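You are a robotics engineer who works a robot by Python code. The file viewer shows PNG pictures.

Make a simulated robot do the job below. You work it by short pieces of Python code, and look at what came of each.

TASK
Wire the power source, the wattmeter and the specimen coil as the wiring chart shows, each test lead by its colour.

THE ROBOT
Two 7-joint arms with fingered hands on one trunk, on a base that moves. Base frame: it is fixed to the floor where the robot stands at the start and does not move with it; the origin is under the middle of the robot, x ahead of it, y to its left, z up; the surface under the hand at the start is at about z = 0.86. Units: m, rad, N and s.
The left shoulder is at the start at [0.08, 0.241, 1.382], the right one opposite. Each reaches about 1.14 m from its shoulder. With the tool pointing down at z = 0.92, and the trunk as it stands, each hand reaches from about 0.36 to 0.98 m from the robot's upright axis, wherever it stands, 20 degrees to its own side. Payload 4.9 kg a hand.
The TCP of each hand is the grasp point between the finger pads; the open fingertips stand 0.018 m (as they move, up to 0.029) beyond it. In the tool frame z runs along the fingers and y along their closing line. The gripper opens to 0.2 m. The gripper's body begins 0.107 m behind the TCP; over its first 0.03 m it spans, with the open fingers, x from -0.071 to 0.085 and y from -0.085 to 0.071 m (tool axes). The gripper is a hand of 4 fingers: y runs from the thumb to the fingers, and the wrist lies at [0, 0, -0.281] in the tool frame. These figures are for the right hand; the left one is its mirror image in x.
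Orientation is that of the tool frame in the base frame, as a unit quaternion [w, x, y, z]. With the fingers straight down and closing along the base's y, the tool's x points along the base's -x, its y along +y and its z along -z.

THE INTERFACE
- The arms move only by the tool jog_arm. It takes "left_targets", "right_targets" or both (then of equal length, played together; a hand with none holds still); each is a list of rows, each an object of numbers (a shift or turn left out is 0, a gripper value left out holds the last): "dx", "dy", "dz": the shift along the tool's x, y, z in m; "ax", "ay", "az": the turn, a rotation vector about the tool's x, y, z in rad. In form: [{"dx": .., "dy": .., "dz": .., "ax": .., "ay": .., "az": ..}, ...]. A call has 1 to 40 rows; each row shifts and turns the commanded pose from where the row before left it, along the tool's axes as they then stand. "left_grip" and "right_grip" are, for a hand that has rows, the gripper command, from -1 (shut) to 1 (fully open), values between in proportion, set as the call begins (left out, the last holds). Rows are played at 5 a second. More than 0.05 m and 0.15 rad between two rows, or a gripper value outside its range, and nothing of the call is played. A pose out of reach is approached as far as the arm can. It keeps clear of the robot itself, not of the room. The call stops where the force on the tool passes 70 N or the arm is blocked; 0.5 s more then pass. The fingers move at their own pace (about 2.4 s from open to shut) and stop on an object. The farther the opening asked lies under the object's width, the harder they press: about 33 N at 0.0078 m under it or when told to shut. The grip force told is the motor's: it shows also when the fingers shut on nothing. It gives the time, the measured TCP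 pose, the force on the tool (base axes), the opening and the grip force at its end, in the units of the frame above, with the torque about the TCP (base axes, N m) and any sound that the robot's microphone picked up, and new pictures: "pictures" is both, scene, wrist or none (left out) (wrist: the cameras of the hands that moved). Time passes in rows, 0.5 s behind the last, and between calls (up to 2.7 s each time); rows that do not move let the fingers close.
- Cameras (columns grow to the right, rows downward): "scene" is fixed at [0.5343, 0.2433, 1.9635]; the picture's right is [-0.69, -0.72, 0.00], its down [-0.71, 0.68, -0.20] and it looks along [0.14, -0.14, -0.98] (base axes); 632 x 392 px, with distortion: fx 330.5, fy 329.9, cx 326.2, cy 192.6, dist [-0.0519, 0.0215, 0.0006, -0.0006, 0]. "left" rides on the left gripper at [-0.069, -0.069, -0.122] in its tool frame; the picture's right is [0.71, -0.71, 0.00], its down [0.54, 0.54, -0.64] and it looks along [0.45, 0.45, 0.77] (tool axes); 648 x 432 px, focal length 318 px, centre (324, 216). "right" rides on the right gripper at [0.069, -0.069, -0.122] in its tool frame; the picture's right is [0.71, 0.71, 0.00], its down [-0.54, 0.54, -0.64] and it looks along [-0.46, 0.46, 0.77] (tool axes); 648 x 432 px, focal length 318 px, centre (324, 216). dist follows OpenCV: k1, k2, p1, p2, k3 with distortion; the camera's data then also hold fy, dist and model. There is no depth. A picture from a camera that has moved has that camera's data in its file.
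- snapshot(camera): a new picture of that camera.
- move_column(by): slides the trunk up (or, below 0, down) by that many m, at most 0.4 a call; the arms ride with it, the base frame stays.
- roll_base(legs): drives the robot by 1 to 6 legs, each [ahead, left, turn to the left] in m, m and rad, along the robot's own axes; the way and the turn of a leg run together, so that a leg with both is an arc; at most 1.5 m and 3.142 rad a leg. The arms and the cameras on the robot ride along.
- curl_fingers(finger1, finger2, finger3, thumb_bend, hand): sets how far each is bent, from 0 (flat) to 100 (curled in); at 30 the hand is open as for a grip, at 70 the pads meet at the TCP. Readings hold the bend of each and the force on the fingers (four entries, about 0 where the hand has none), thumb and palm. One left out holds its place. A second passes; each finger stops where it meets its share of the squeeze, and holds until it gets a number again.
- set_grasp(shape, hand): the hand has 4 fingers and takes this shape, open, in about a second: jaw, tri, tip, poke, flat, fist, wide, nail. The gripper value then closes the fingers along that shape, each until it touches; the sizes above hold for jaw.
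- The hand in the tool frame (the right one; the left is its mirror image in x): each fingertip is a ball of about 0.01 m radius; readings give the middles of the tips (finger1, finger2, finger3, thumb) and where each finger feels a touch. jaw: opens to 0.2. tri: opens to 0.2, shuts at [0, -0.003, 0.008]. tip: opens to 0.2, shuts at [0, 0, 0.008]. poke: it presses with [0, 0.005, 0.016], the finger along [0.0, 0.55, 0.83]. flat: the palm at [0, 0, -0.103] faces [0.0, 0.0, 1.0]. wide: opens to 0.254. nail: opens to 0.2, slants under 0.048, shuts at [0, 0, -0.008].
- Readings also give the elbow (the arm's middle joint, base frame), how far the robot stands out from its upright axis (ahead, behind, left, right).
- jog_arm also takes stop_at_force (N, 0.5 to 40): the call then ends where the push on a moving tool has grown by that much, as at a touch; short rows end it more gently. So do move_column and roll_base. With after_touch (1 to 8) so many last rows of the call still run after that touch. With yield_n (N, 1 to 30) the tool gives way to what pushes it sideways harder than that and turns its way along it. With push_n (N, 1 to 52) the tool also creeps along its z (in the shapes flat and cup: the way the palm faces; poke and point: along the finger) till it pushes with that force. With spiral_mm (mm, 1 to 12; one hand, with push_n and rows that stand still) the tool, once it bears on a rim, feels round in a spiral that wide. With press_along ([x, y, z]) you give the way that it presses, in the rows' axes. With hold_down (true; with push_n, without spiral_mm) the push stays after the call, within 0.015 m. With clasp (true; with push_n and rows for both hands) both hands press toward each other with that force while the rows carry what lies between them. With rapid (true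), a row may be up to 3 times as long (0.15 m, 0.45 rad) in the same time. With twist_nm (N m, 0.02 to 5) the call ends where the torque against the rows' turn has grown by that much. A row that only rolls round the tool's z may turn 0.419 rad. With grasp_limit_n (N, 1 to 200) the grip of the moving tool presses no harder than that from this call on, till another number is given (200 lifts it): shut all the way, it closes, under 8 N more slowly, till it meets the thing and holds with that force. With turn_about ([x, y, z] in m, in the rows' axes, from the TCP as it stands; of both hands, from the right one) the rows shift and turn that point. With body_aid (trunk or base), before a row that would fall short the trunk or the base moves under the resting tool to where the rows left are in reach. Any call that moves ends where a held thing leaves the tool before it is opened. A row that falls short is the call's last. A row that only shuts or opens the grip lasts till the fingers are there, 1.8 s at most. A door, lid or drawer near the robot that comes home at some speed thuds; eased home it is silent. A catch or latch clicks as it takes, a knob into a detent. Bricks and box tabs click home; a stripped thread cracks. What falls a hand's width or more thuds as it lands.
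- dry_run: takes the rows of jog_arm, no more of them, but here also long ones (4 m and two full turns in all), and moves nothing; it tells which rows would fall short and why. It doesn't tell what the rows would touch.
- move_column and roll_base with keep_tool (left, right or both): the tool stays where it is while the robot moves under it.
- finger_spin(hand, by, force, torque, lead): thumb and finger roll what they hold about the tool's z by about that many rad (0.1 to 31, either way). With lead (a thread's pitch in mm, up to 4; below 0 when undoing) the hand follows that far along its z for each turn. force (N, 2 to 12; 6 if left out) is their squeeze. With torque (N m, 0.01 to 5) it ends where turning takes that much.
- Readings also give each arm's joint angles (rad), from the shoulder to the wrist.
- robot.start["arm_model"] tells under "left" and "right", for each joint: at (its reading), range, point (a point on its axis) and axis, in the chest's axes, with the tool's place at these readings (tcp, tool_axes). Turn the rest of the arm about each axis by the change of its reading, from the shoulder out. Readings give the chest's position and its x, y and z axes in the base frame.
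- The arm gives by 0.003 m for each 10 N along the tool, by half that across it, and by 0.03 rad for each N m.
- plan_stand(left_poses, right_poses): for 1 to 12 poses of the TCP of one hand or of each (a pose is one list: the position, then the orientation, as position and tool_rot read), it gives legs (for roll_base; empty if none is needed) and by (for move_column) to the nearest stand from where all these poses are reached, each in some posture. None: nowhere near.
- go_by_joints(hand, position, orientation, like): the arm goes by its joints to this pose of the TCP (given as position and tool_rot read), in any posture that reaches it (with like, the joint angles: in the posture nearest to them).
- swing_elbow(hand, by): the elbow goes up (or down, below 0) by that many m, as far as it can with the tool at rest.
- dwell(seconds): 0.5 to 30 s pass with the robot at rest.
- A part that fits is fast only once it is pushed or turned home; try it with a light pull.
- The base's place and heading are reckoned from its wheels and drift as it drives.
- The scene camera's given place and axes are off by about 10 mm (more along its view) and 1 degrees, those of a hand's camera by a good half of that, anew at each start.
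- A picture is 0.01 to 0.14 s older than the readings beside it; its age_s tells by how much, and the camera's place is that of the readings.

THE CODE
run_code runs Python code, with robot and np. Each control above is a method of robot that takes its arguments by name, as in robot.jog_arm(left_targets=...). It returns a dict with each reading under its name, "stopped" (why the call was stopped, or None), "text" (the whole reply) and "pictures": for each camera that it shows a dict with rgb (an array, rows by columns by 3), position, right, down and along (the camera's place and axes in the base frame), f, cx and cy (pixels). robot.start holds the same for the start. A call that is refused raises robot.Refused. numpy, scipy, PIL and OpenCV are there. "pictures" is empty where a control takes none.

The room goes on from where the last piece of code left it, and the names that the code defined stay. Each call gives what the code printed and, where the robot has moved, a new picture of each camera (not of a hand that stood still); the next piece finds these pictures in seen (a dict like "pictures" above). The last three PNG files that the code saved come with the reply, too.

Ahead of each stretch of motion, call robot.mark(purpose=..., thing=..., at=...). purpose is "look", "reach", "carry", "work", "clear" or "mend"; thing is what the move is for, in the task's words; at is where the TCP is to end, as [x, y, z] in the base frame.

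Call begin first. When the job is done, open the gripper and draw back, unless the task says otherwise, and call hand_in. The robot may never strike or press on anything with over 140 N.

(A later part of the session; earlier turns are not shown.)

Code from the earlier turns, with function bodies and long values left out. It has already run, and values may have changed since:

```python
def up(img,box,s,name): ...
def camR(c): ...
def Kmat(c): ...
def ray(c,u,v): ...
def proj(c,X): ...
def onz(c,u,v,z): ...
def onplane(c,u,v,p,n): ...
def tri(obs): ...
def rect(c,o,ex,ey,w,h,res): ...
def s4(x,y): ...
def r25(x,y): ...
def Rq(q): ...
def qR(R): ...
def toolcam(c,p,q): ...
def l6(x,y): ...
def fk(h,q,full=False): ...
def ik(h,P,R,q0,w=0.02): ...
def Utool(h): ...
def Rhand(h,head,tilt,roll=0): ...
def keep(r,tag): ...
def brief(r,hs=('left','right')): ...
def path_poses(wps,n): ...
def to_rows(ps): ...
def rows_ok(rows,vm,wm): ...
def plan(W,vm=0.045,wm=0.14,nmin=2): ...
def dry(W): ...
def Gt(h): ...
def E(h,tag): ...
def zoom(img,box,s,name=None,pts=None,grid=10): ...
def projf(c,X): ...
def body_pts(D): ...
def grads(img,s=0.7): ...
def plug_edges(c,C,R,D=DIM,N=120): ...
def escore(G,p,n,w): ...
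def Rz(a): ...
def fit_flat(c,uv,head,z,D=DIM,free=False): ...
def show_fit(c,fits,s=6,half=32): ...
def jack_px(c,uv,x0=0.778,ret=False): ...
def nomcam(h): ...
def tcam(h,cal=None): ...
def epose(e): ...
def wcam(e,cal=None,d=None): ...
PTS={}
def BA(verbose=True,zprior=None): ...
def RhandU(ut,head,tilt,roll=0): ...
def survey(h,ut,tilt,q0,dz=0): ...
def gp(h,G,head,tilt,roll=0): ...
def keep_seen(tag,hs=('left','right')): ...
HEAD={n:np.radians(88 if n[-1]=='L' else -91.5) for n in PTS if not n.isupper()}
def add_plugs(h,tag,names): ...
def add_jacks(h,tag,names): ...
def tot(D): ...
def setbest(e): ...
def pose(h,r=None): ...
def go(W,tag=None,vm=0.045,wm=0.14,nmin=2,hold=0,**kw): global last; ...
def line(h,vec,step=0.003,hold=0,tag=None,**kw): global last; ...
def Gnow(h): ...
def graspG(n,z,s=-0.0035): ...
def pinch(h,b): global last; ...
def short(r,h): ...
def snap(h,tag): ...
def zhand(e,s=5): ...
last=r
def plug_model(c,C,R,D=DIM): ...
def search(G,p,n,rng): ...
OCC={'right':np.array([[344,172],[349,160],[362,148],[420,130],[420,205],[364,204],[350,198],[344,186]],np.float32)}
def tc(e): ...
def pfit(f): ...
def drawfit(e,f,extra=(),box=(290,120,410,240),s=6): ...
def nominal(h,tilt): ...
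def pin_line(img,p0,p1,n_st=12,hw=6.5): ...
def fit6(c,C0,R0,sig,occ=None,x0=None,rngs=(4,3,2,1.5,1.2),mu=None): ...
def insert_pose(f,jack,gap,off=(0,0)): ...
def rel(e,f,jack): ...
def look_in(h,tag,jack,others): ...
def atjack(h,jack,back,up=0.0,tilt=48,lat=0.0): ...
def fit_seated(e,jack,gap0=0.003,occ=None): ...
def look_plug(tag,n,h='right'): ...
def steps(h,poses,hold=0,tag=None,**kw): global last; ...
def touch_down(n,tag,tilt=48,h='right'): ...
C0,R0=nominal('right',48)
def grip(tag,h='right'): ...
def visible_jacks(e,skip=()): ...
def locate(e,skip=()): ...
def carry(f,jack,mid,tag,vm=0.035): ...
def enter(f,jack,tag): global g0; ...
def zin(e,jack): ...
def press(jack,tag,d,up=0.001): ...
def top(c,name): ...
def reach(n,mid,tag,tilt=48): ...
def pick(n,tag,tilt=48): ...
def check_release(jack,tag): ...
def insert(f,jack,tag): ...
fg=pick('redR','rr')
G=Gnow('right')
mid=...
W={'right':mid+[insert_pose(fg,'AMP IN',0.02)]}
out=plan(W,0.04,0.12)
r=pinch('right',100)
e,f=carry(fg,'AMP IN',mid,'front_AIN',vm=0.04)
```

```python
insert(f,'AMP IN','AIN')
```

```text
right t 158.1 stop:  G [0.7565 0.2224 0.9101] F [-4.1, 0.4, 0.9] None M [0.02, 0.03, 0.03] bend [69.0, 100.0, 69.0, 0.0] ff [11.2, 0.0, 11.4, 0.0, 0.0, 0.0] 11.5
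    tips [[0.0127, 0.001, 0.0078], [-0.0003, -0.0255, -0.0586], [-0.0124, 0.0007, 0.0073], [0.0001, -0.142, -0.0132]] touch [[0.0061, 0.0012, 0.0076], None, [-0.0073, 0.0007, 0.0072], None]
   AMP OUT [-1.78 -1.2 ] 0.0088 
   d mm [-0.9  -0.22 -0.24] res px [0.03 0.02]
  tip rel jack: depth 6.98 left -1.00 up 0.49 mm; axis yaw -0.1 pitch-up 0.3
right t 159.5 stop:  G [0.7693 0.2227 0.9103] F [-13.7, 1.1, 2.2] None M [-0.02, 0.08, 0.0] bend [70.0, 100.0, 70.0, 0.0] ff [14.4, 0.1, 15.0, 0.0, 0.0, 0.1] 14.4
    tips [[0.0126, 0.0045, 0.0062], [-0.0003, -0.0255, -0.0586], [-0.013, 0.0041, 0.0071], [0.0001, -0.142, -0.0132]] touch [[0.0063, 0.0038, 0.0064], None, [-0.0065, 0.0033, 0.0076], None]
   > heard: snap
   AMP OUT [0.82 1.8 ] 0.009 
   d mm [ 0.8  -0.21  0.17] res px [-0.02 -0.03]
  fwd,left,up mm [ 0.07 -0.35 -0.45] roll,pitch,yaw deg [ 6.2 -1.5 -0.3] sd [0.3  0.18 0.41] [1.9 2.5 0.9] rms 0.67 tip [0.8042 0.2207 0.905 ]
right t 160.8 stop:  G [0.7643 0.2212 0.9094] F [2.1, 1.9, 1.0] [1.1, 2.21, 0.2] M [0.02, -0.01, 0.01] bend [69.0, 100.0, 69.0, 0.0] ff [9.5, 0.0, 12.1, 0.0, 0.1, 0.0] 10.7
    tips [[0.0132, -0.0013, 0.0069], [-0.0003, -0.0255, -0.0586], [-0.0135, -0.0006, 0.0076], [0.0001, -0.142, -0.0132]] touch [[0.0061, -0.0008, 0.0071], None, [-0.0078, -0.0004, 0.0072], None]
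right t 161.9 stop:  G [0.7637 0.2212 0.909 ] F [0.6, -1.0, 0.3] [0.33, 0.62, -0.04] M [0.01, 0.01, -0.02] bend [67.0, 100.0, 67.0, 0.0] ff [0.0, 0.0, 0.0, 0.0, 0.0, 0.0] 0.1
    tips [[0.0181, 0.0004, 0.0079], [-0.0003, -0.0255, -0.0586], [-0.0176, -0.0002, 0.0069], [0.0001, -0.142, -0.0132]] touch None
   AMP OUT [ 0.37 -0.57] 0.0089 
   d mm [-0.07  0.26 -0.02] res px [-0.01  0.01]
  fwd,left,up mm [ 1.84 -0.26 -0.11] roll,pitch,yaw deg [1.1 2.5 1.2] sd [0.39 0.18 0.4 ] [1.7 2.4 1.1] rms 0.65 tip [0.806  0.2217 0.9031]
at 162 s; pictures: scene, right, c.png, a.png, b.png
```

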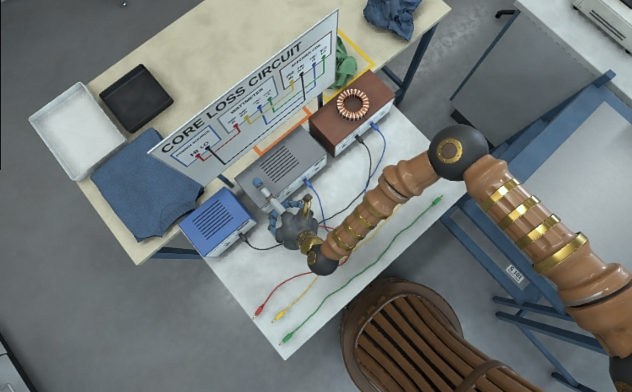

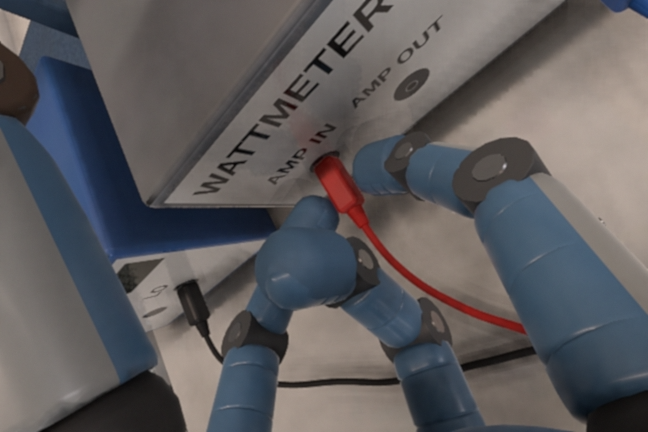

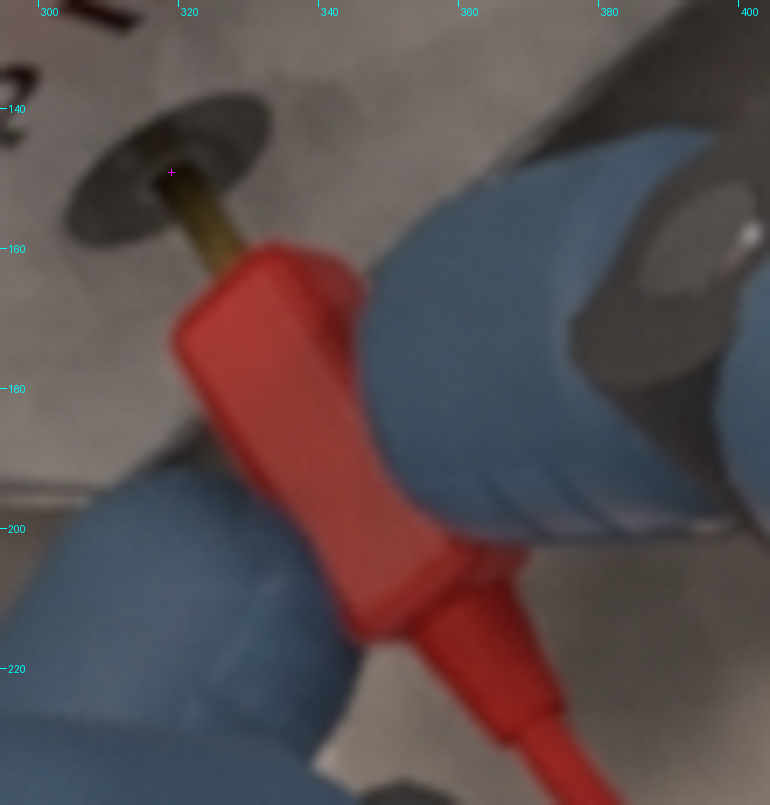

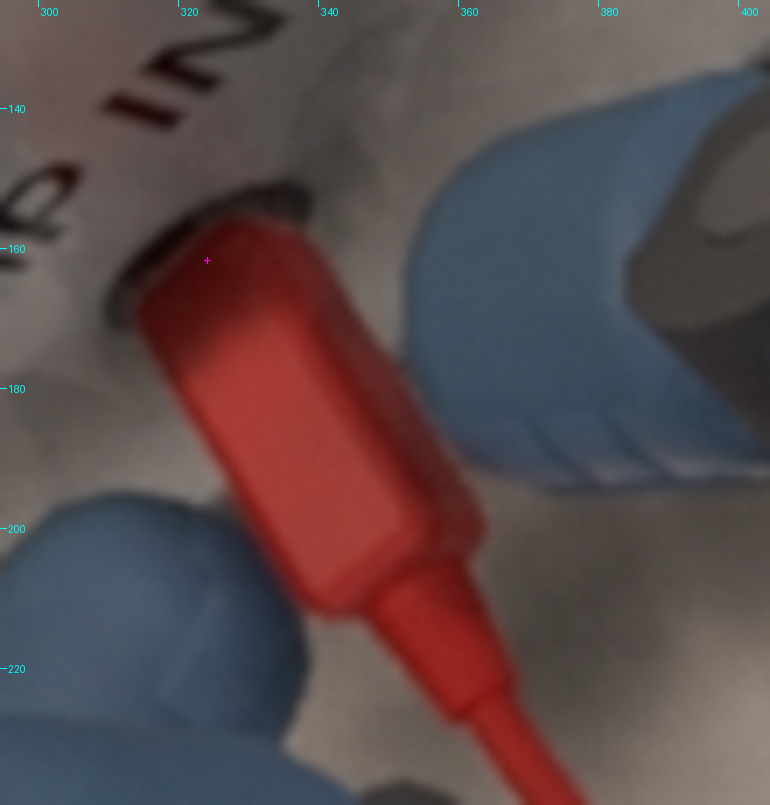

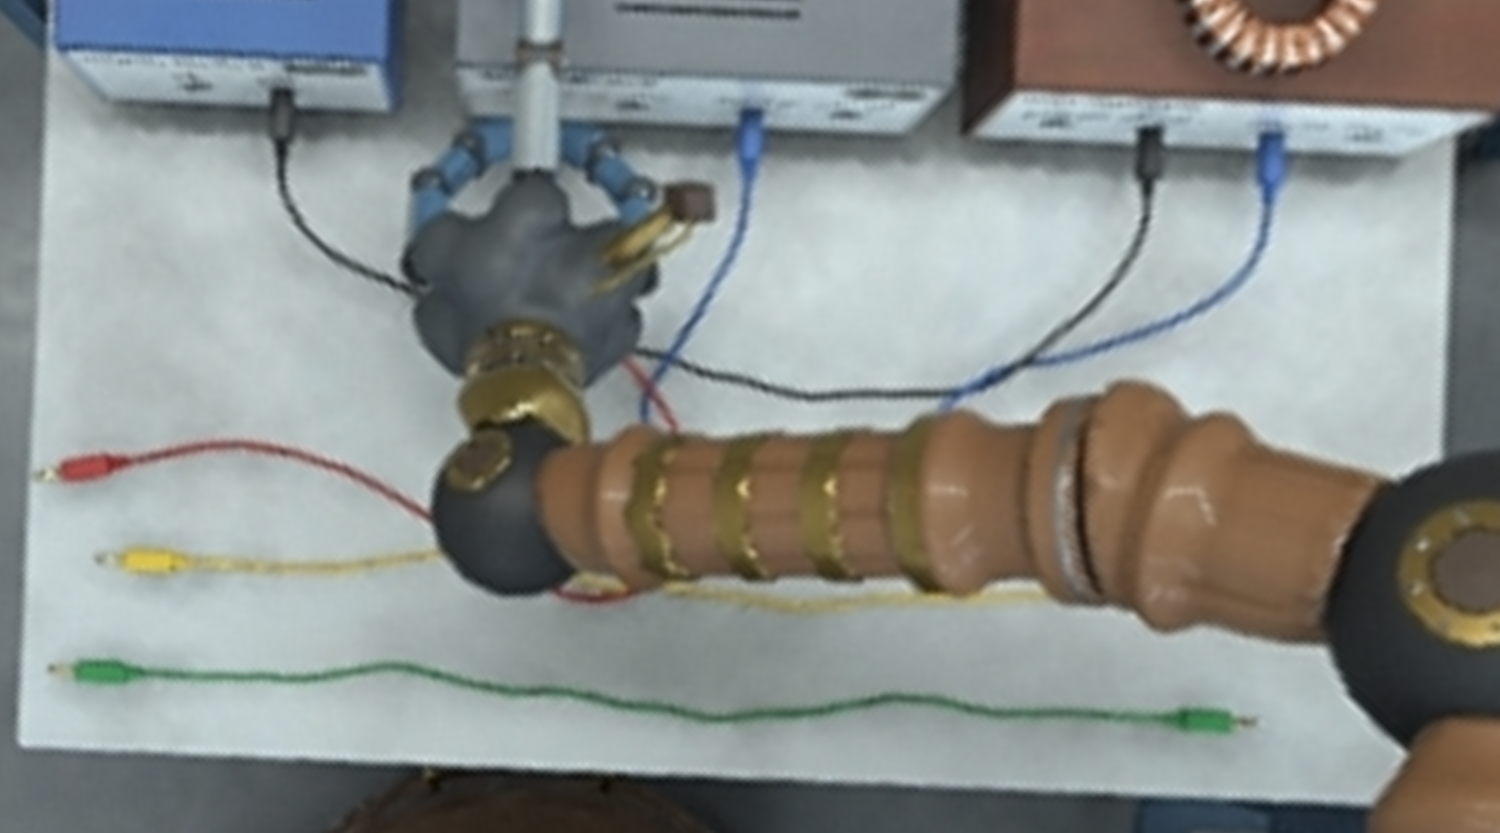

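```python
PTS['redL']=PTS['redL']+[-0.012,0.010,0];HEAD['redL']=np.radians(100)
reach('redL',[gp('right',[0.68,0.33,0.965],40,48),gp('right',[0.588,0.46,0.93],94,48)],'astride_rl')
```

```text
every row is in reach
right t 165.8 stop:  G [0.578  0.4832 0.8884] F [0.9, -0.6, 0.2] None M [-0.01, -0.01, 0.02] bend [67.0, 100.0, 67.0, 0.0] ff [0.0, 0.0, 0.0, 0.0, 0.1, 0.1] 0.0
    tips [[0.0181, 0.0004, 0.0079], [-0.0003, -0.0255, -0.0586], [-0.0176, -0.0002, 0.0069], [0.0001, -0.142, -0.0132]] touch None
[0.124, 1.389, -2.257, 1.415, -0.321, 0.264, -1.587] [0.5141, -0.0319, 1.3519]
  fwd,left,up mm [-0.06  0.08 -0.01] roll,pitch,yaw deg [ 0.  -0.  -0.2] sd [0.23 0.06 0.1 ] [0.3 0.3 0.2] rms 0.12 tip [0.5715 0.5199 0.866 ]
redL moved [ 0.0007 -0.0008  0.0001] -0.4 now [0.5769 0.4879 0.866 ] 99.6 score 23.9
at 166 s; pictures: scene, right, a.png
```

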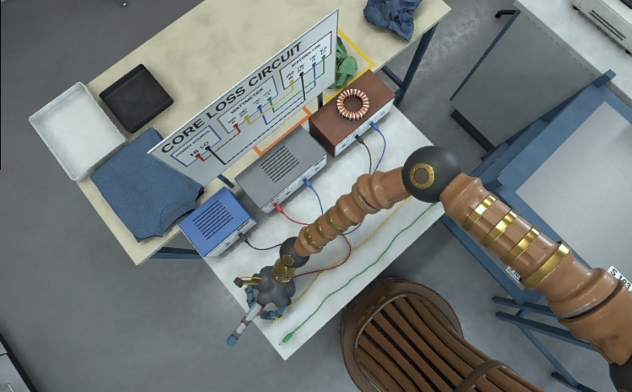

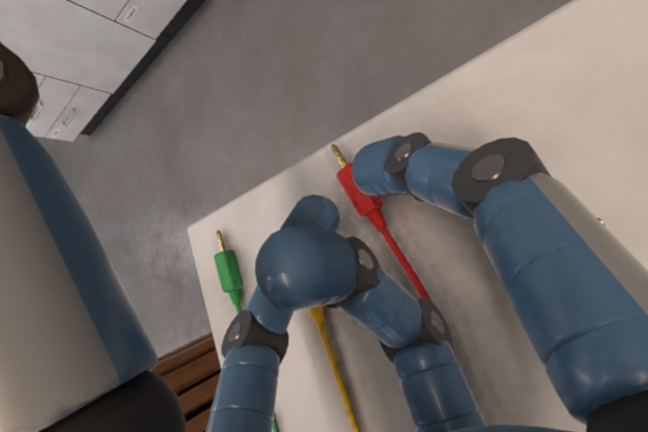

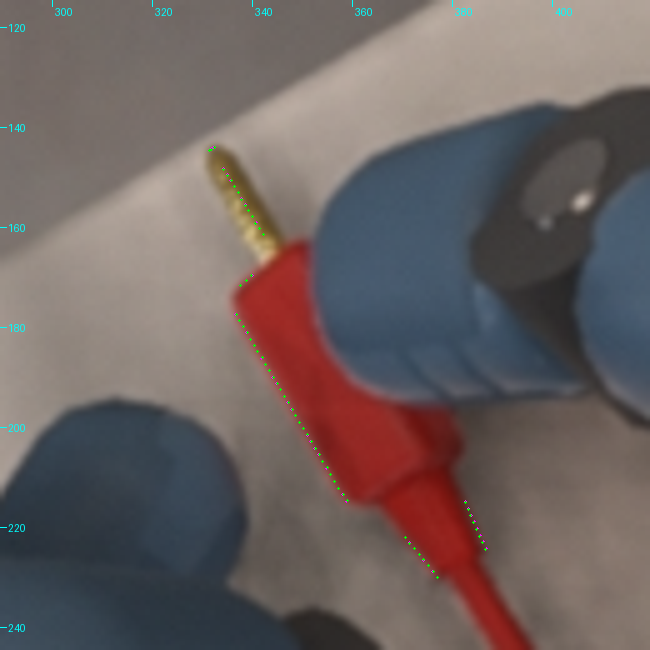

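```python
fg=pick('redL','rl')
```

```text
right t 168.4 stop: stopped in row 11 (right hand): the force on the tool change G [0.5787 0.4824 0.8728] F [0.4, 1.8, 3.8] None M [0.02, 0.0, -0.01] bend [67.0, 100.0, 67.0, 0.0] ff [1.5, 0.0, 2.0, 0.0, 0.0, 0.0] 1.8
    tips [[0.0162, 0.0002, 0.0089], [-0.0003, -0.0255, -0.0586], [-0.0176, 0.0011, 0.0075], [0.0001, -0.142, -0.0132]] touch [[0.0144, 0.0057, 0.0196], None, [-0.015, 0.0059, 0.0184], None]
  fwd,left,up mm [ 2.56  0.61 -0.  ] roll,pitch,yaw deg [-0.   0.  -0.5] sd [0.17 0.06 0.1 ] [0.3 0.3 0.2] rms 0.14 tip [-0.0003 -0.0215  0.0404]
right t 169.3 stop:  G [0.5787 0.4824 0.8728] F [1.4, 0.6, 1.2] [0.2, 0.03, 1.58] M [0.03, 0.01, -0.01] bend [70.0, 100.0, 69.0, 0.0] ff [9.6, 0.0, 9.7, 0.0, 0.0, 0.0] 9.4
    tips [[0.013, 0.0002, 0.0077], [-0.0003, -0.0255, -0.0586], [-0.0145, 0.0013, 0.0056], [0.0001, -0.142, -0.0132]] touch [[0.0063, -0.0005, 0.0071], None, [-0.0084, 0.0014, 0.006], None]
  fwd,left,up mm [0.46 0.8  2.29] roll,pitch,yaw deg [ 2.6 -0.6  3.2] sd [0.31 0.21 0.47] [1.6 1.  0.4] rms 0.26 tip [-0.0026 -0.0221  0.037 ]
at 169 s; pictures: scene, right, a.png
```

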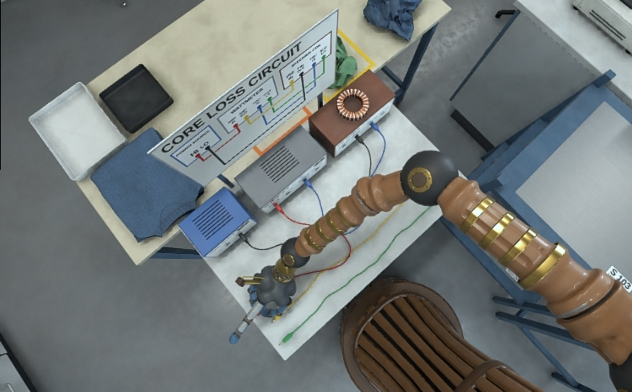

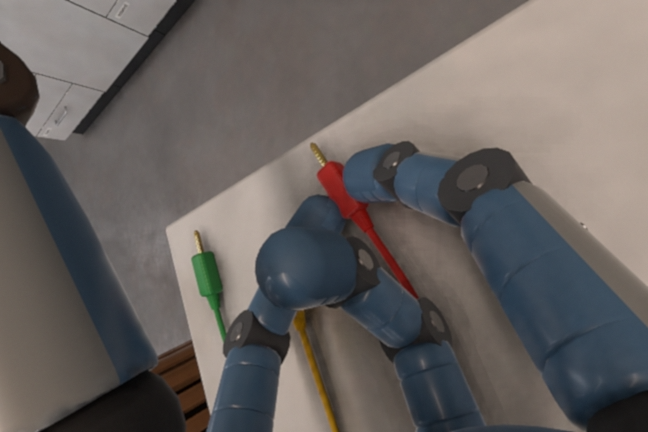

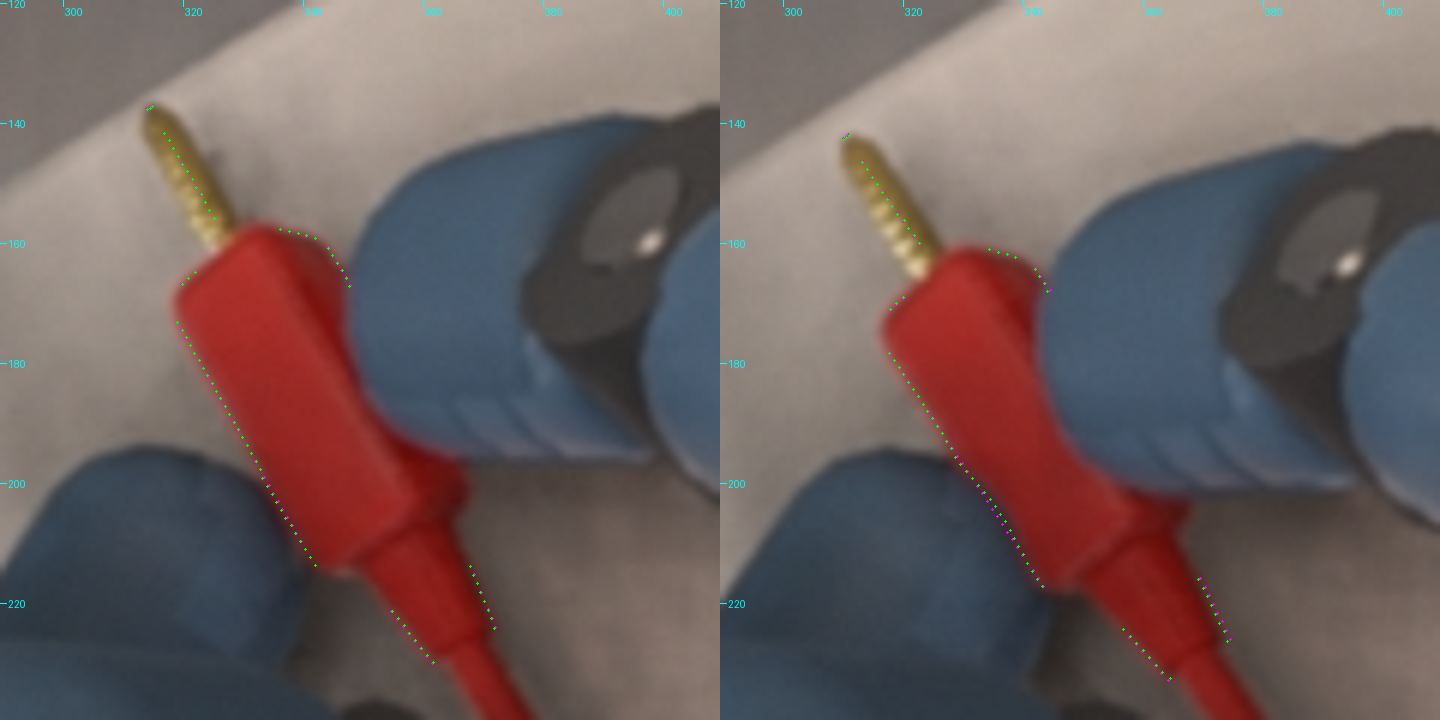

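```python
r=pinch('right',100);short(r,'right')
MU=[0,0.0006,0.0018,0,0,0]
G=Gnow('right')
e,f=carry(fg,'HI',[gp('right',G+[0.008,-0.008,0.03],93,48),gp('right',[0.665,0.44,0.93],45,48)],'front_HI',vm=0.03)
```

```text
right t 170.2 stop:  G [0.5784 0.4826 0.8719] F [0.3, 0.0, 0.2] [-0.06, 0.01, 0.21] M [0.0, 0.01, 0.03] bend [70.0, 100.0, 70.0, 0.0] ff [11.6, 0.0, 11.6, 0.0, 0.0, 0.0] 11.7
    tips [[0.0108, 0.0005, 0.0067], [-0.0003, -0.0255, -0.0586], [-0.0153, 0.0012, 0.0049], [0.0001, -0.142, -0.0132]] touch [[0.0052, 0.0006, 0.0061], None, [-0.0086, 0.0002, 0.0052], None]
right t 174.3 stop:  G [0.7382 0.4174 0.9067] F [0.8, 0.3, 0.1] None M [0.03, -0.01, 0.0] bend [70.0, 100.0, 70.0, 0.0] ff [11.4, 0.1, 11.5, 0.0, 0.0, 0.0] 11.5
    tips [[0.0108, 0.0005, 0.0067], [-0.0003, -0.0255, -0.0586], [-0.0153, 0.0012, 0.0049], [0.0001, -0.142, -0.0132]] touch [[0.0052, 0.0003, 0.0054], None, [-0.0079, 0.0001, 0.0055], None]
   HI [-0.71 -1.02] 0.0088 
   d mm [-0.6   0.11 -0.22] res px [0.02 0.03]
  fwd,left,up mm [0.76 1.26 2.84] roll,pitch,yaw deg [ 4.9 -0.8  3.5] sd [0.31 0.21 0.47] [1.5 1.  0.4] rms 0.31 tip [-0.0032 -0.0228  0.0368]
  tip rel jack: depth -20.45 left -0.42 up -1.09 mm; axis yaw 0.3 pitch-up -0.1
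at 174 s; pictures: scene, right, a.png
```

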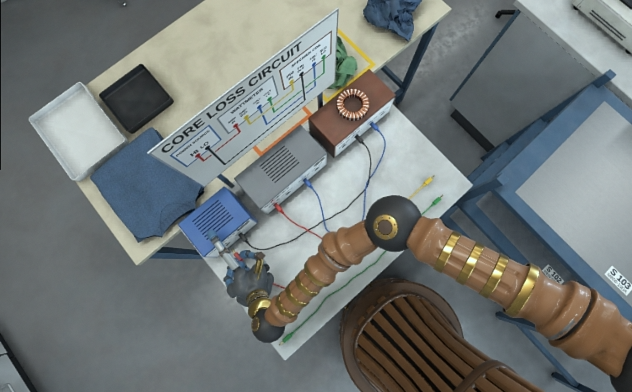

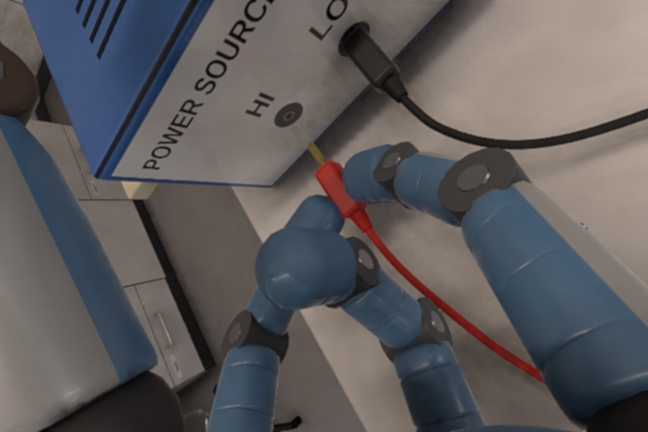

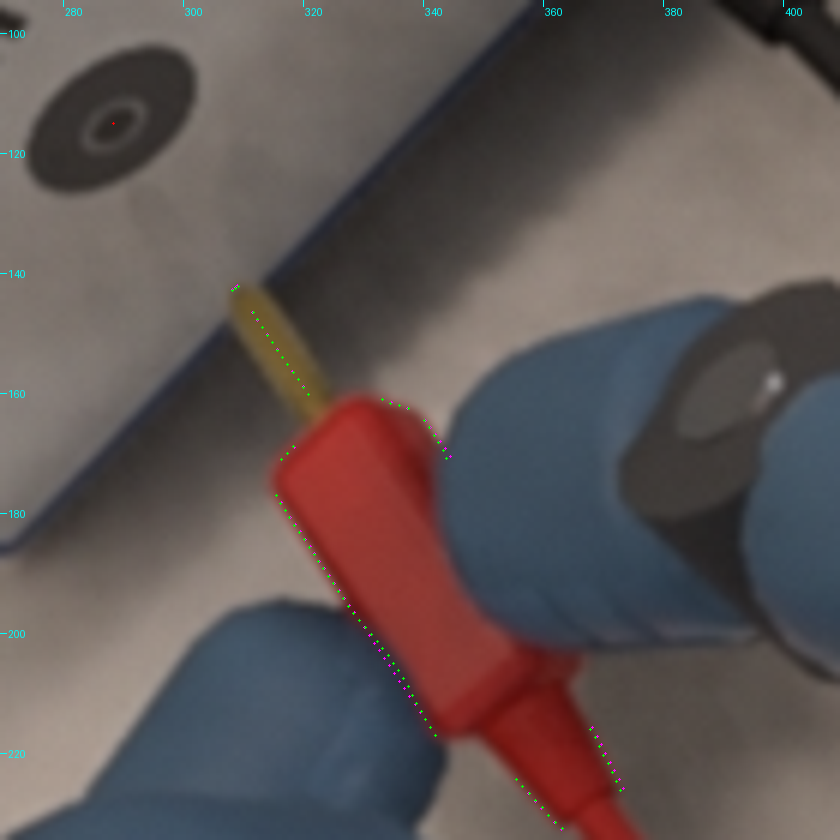

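```python
def refit(e,f,jack):
    tp=np.array(last['right_fingertips']);to=last['right_touch']
    mid_=-(0.6*(tp[0,0]+tp[2,0])/2+0.4*(to[0][0]+to[2][0])/2)+0.0002
    upp=0.0003+0.669*(0.008-(tp[0,2]+tp[2,2])/2)*0.7
    f=fit6(tc(e),C0,R0,[.005,.0004,.0006,.05,.02,.03],OCC['right'],mu=[0,mid_,upp,0,0,0],x0=f['x']);print('prior',round(mid_*1e3,2),round(upp*1e3,2));pfit(f);rel(e,f,jack);return f
f=refit(e,f,'HI')
insert(f,'HI','HI')
```

```text
prior 2.09 1.33
  fwd,left,up mm [1.7  2.1  1.06] roll,pitch,yaw deg [ 3.6 -0.8  3.4] sd [0.32 0.22 0.48] [1.5 1.  0.4] rms 0.28 tip [-0.004  -0.0221  0.0387]
  tip rel jack: depth -19.50 left 0.32 up -2.90 mm; axis yaw 0.3 pitch-up -0.1
right t 176.9 stop:  G [0.7645 0.4174 0.91  ] F [-4.6, 0.1, 0.6] None M [0.01, 0.03, 0.01] bend [70.0, 100.0, 70.0, 0.0] ff [12.0, 0.0, 12.2, 0.0, 0.0, 0.0] 12.1
    tips [[0.0118, 0.0014, 0.0074], [-0.0003, -0.0255, -0.0586], [-0.0142, 0.0018, 0.0048], [0.0001, -0.142, -0.0132]] touch [[0.0054, 0.0014, 0.0063], None, [-0.008, 0.0017, 0.0053], None]
  tip rel jack: depth 7.43 left 0.96 up 0.77 mm; axis yaw -0.3 pitch-up 0.1
right t 178.2 stop:  G [0.7801 0.4164 0.9109] F [-12.0, 0.0, 1.1] None M [0.03, 0.04, -0.06] bend [70.0, 100.0, 70.0, 0.0] ff [14.7, 0.0, 13.5, 0.0, 0.0, 0.1] 14.0
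    tips [[0.0129, 0.0041, 0.0062], [-0.0003, -0.0255, -0.0586], [-0.0138, 0.0033, 0.0039], [0.0001, -0.142, -0.0132]] touch [[0.0059, 0.0044, 0.0055], None, [-0.0068, 0.004, 0.0047], None]
   > heard: snap
  fwd,left,up mm [-0.14  0.02 -0.12] roll,pitch,yaw deg [ 6.5 -1.5 -0.8] sd [0.33 0.17 0.42] [1.8 2.5 0.9] rms 0.57 tip [0.8122 0.4157 0.9053]
right t 179.5 stop:  G [0.7744 0.4176 0.909 ] F [1.1, 1.6, -0.8] [1.59, 1.4, -0.84] M [0.02, 0.02, 0.04] bend [70.0, 100.0, 70.0, 0.0] ff [9.7, 0.0, 11.1, 0.0, 0.0, 0.0] 10.5
    tips [[0.0128, -0.0002, 0.0068], [-0.0003, -0.0255, -0.0586], [-0.0144, 0.0008, 0.0048], [0.0001, -0.142, -0.0132]] touch [[0.0061, -0.0002, 0.0055], None, [-0.0074, 0.0002, 0.0056], None]
right t 181.3 stop:  G [0.773  0.4144 0.9102] F [-0.1, -0.8, 0.7] [0.35, 0.17, -0.06] M [0.01, 0.01, -0.02] bend [67.0, 100.0, 67.0, 0.0] ff [0.0, 0.1, 0.1, 0.1, 0.1, 0.1] 0.0
    tips [[0.0172, 0.0006, 0.0087], [-0.0003, -0.0255, -0.0586], [-0.0176, 0.0002, 0.0084], [0.0001, -0.142, -0.0132]] touch None
  fwd,left,up mm [ 1.86 -0.39 -0.31] roll,pitch,yaw deg [1.5 2.1 0.9] sd [0.39 0.17 0.41] [1.6 2.5 1. ] rms 0.4 tip [0.8142 0.4162 0.9031]
at 181 s; pictures: scene, right, c.png, a.png, b.png
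```

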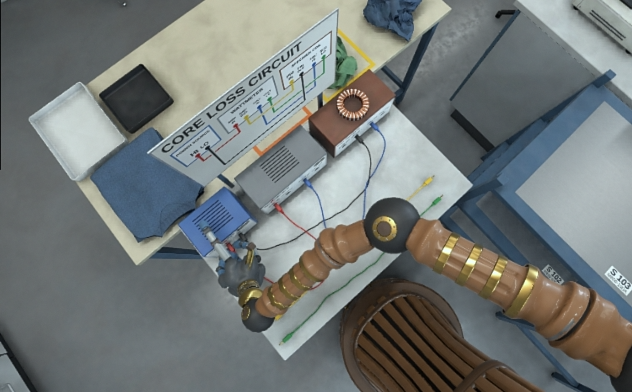

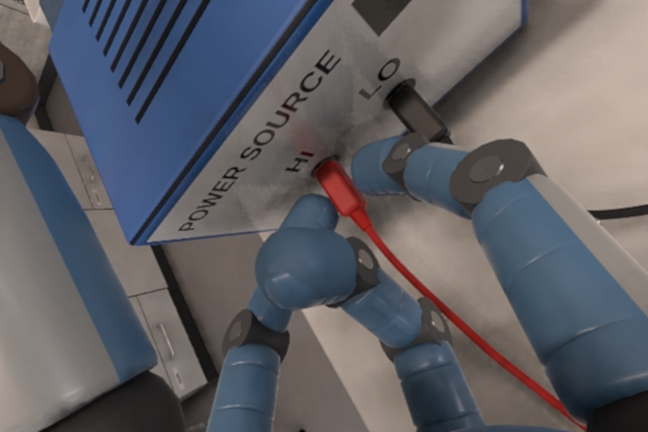

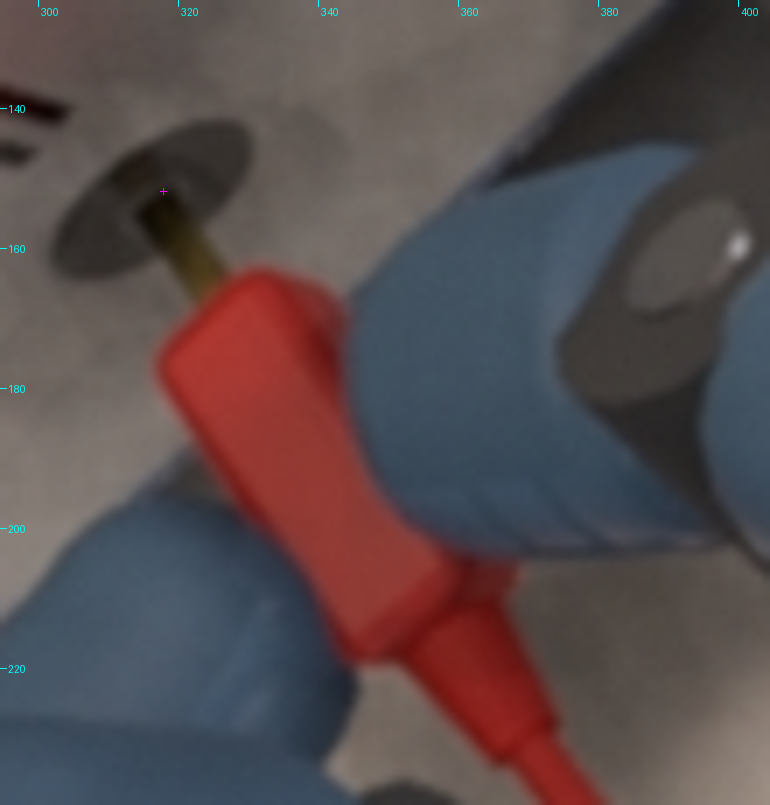

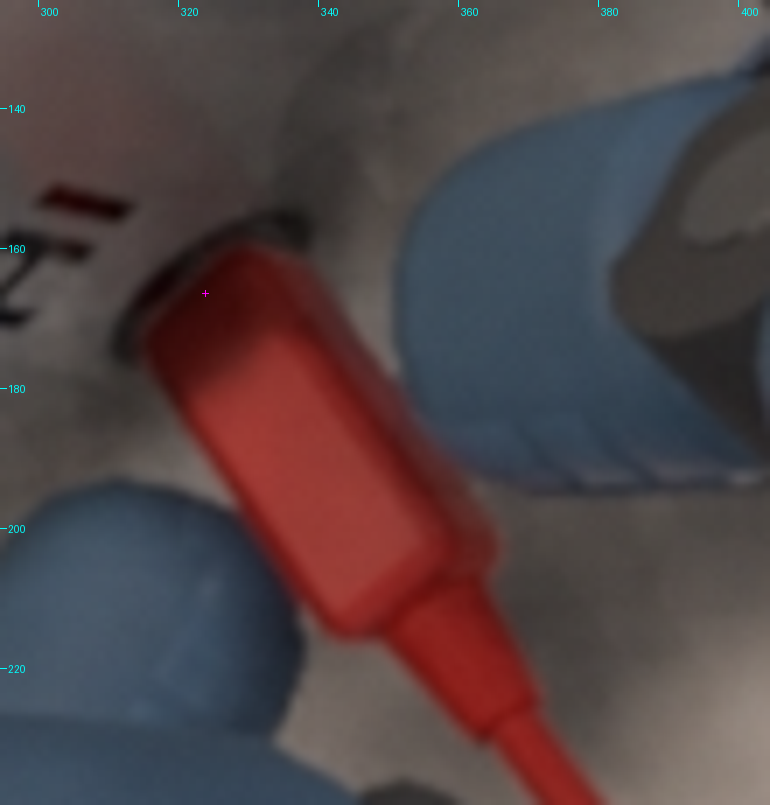

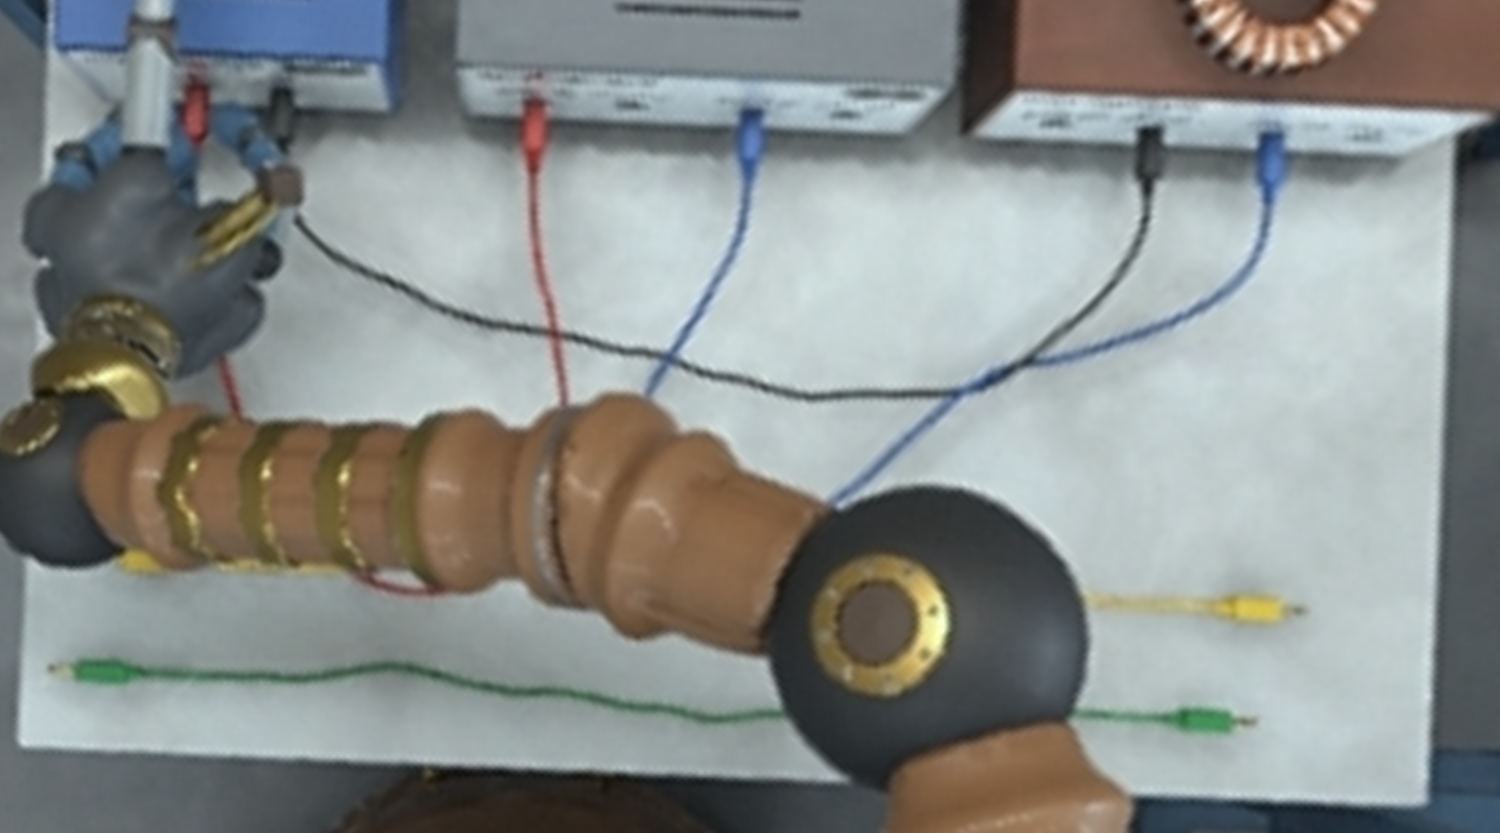

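```python
CUR='yellow'
HEAD['yellowL']=np.radians(88)
reach('yellowL',[gp('right',[0.66,0.425,0.965],35,48),gp('right',[0.535,0.44,0.93],83,48)],'astride_yl')
```

```text
every row is in reach
right t 184.9 stop:  G [0.5213 0.4447 0.8882] F [0.6, -0.7, 0.0] None M [-0.02, 0.0, -0.03] bend [67.0, 100.0, 67.0, 0.0] ff [0.0, 0.0, 0.1, 0.1, 0.0, 0.0] 0.0
    tips [[0.0172, 0.0006, 0.0087], [-0.0003, -0.0255, -0.0586], [-0.0181, 0.0006, 0.008], [0.0001, -0.142, -0.0132]] touch None
[0.218, 1.426, -2.347, 1.735, -0.243, -0.127, -1.56] [0.5161, -0.075, 1.364]
  fwd,left,up mm [-0.08  0.19 -0.  ] roll,pitch,yaw deg [ 0.  -0.  -0.4] sd [0.22 0.06 0.1 ] [0.3 0.3 0.2] rms 0.16 tip [0.5225 0.4837 0.866 ]
yellowL moved [-0.0003 -0.0004  0.0001] -0.7 now [0.521  0.4513 0.866 ] 87.3 score 19.7
at 185 s; pictures: scene, right, a.png
```

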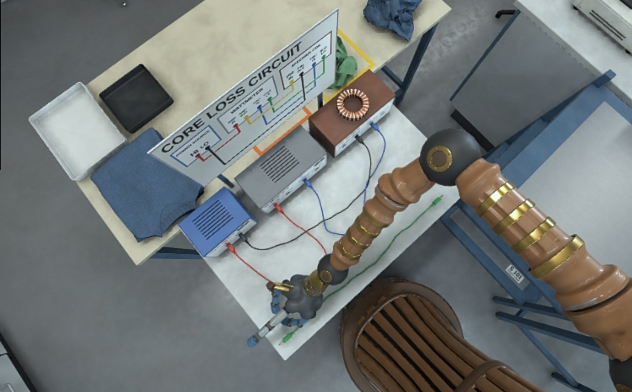

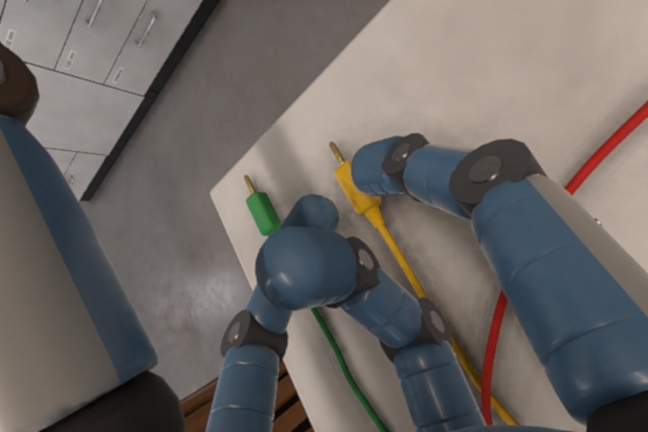

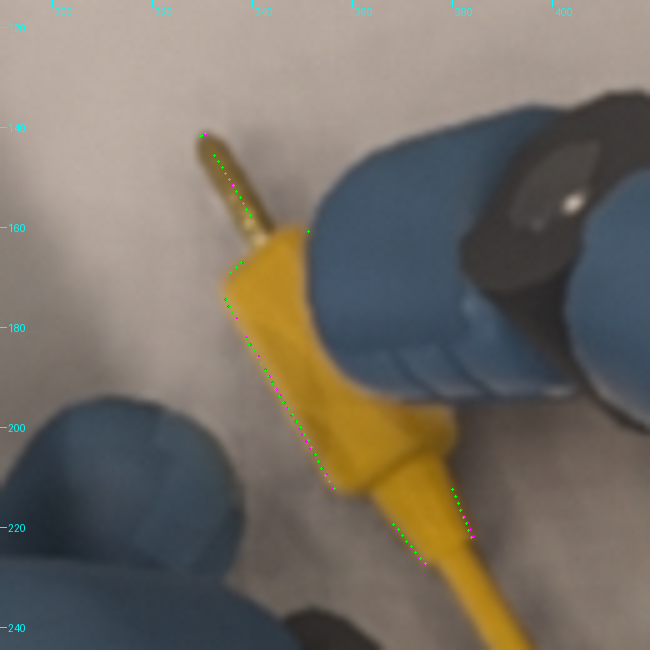

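```python
MU=[0,0.0003,0.001,0,0,0]
fg=pick('yellowL','yl')
G=Gnow('right')
mid=[gp('right',G+[-0.003,-0.006,0.035],85,48),gp('right',[0.485,0.36,1.0],62,44),gp('right',[0.53,0.21,1.06],25,42),gp('right',[0.675,0.172,0.955],2,47)]
out=plan({'right':mid+[insert_pose(fg,'AMP OUT',0.02)]},0.04,0.12);print(len(out['right']),robot.dry_run(right_targets=out['right'])['text'])
```

```text
right t 187.6 stop: stopped in row 11 (right hand): the force on the tool change G [0.5215 0.4475 0.8728] F [-0.4, 0.6, 4.9] None M [0.08, 0.0, 0.05] bend [67.0, 100.0, 67.0, 0.0] ff [2.5, 0.1, 2.5, 0.0, 0.1, 0.1] 2.9
    tips [[0.0168, 0.001, 0.0079], [-0.0003, -0.0255, -0.0586], [-0.0157, -0.0004, 0.0082], [0.0001, -0.142, -0.0132]] touch [[0.0166, 0.0069, 0.0197], None, [-0.0154, 0.0062, 0.0201], None]
  fwd,left,up mm [ 0.2  -0.37 -0.  ] roll,pitch,yaw deg [-0.   0.  -0.6] sd [0.17 0.06 0.1 ] [0.3 0.3 0.2] rms 0.17 tip [ 0.0007 -0.0199  0.0387]
right t 188.6 stop:  G [0.5215 0.4475 0.8728] F [0.2, -1.6, 0.8] [-0.14, -0.03, 2.04] M [0.03, 0.0, -0.01] bend [69.0, 100.0, 70.0, 0.0] ff [9.7, 0.0, 9.6, 0.1, 0.1, 0.1] 9.7
    tips [[0.0146, 0.0015, 0.0062], [-0.0003, -0.0255, -0.0586], [-0.0124, 0.0007, 0.0057], [0.0001, -0.142, -0.0132]] touch [[0.008, 0.001, 0.006], None, [-0.0058, 0.0008, 0.0066], None]
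  fwd,left,up mm [ 1.31 -0.71 -1.34] roll,pitch,yaw deg [ 1.3 -0.2 -1. ] sd [0.31 0.2  0.49] [1.9 1.  0.4] rms 0.31 tip [ 0.0013 -0.0198  0.0403]
22 every row is in reach
right fingertips at the last pose, as now bent (base frame): [[0.725, 0.156, 0.911], [0.696, 0.171, 0.974], [0.726, 0.183, 0.911], [0.807, 0.169, 1.03]]
at 189 s; pictures: scene, right, a.png
```

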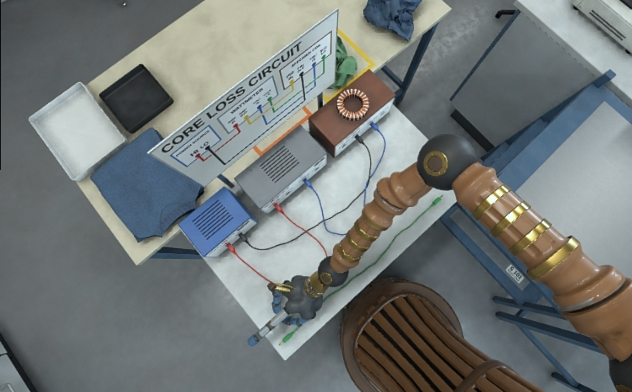

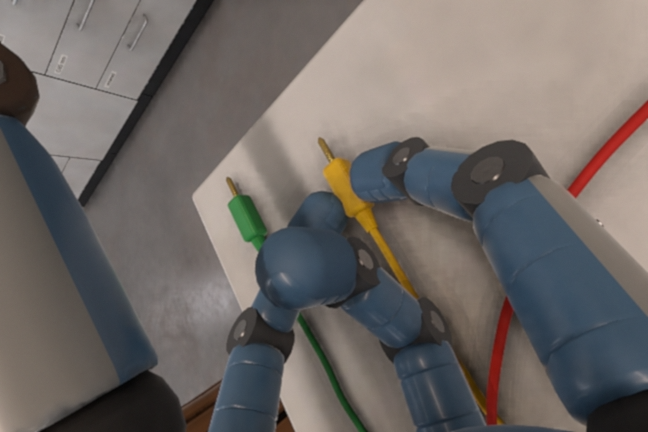

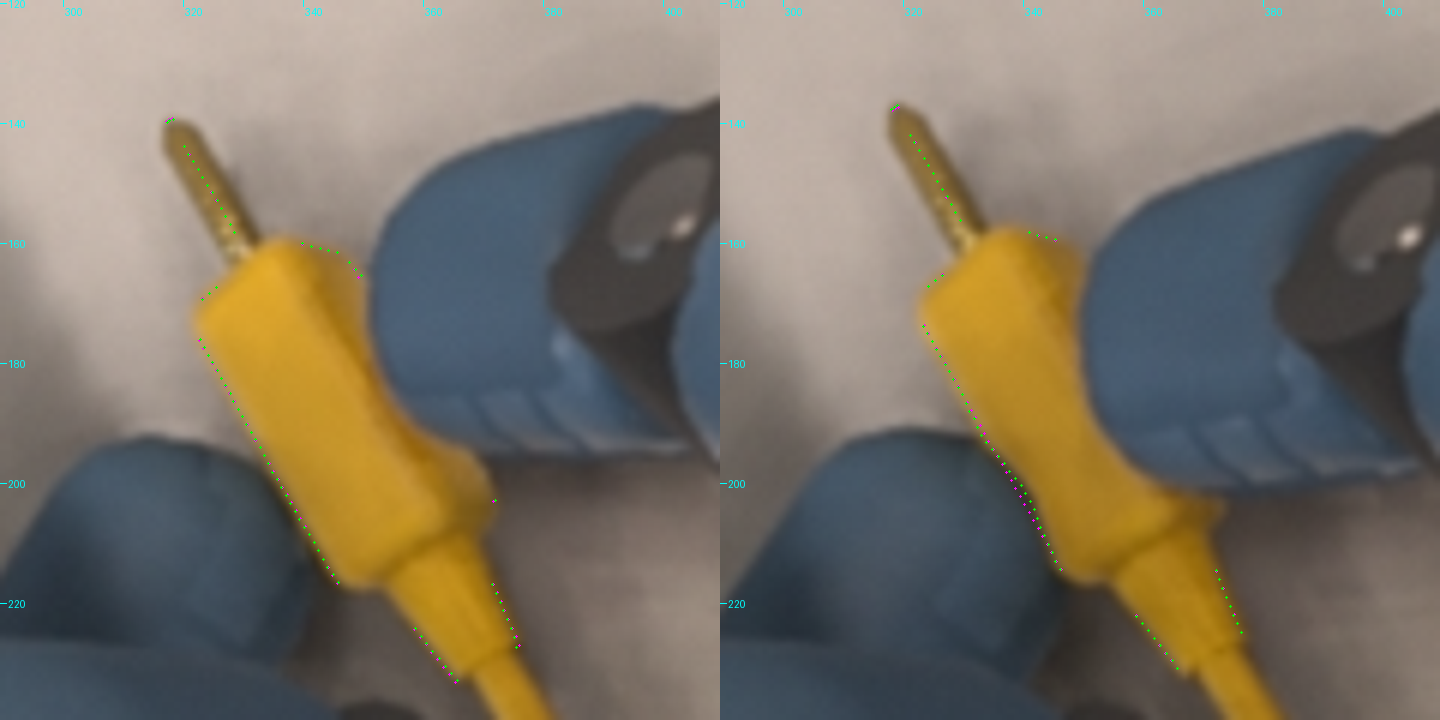

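```python
r=pinch('right',100);short(r,'right')
e,f=carry(fg,'AMP OUT',mid,'front_AOUT',vm=0.04)
f=refit(e,f,'AMP OUT')
top(robot.snapshot(camera='scene')['pictures']['scene'],'b.png')
```

```text
right t 189.5 stop:  G [0.5217 0.4466 0.8712] F [-0.1, 0.7, 0.0] [-0.3, 0.35, 0.21] M [0.0, -0.02, 0.0] bend [69.0, 100.0, 70.0, 0.0] ff [11.4, 0.0, 11.4, 0.1, 0.1, 0.0] 11.8
    tips [[0.0156, 0.0011, 0.0042], [-0.0003, -0.0255, -0.0586], [-0.0118, 0.0003, 0.0064], [0.0001, -0.142, -0.0132]] touch [[0.0082, 0.0, 0.0047], None, [-0.0047, 0.0005, 0.0066], None]
right t 194.5 stop:  G [0.7278 0.1715 0.9116] F [-0.5, 0.4, -0.1] None M [0.0, 0.0, 0.02] bend [69.0, 100.0, 70.0, 0.0] ff [11.2, 0.1, 11.2, 0.0, 0.1, 0.0] 11.6
    tips [[0.0156, 0.0011, 0.0042], [-0.0003, -0.0255, -0.0586], [-0.0118, 0.0003, 0.0064], [0.0001, -0.142, -0.0132]] touch [[0.0085, 0.0008, 0.0051], None, [-0.0053, -0.0001, 0.0049], None]
   AMP OUT [-0.94 -0.03] 0.0088 
   d mm [-0.3  -0.36 -0.2 ] res px [0.03 0.  ]
  fwd,left,up mm [ 2.66 -0.8  -1.3 ] roll,pitch,yaw deg [ 0.4  0.1 -2.4] sd [0.32 0.2  0.49] [1.9 1.  0.4] rms 0.32 tip [ 0.0021 -0.0206  0.0414]
  tip rel jack: depth -18.40 left 0.44 up -0.23 mm; axis yaw -1.2 pitch-up -0.1
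prior -1.58 1.56
  fwd,left,up mm [ 1.38 -1.86  1.2 ] roll,pitch,yaw deg [ 1.5  0.1 -2.3] sd [0.32 0.2  0.49] [1.9 0.9 0.4] rms 0.32 tip [ 0.0031 -0.0216  0.0388]
  tip rel jack: depth -19.66 left -0.59 up 2.25 mm; axis yaw -1.1 pitch-up -0.1
at 194 s; pictures: scene, right, a.png, b.png
```

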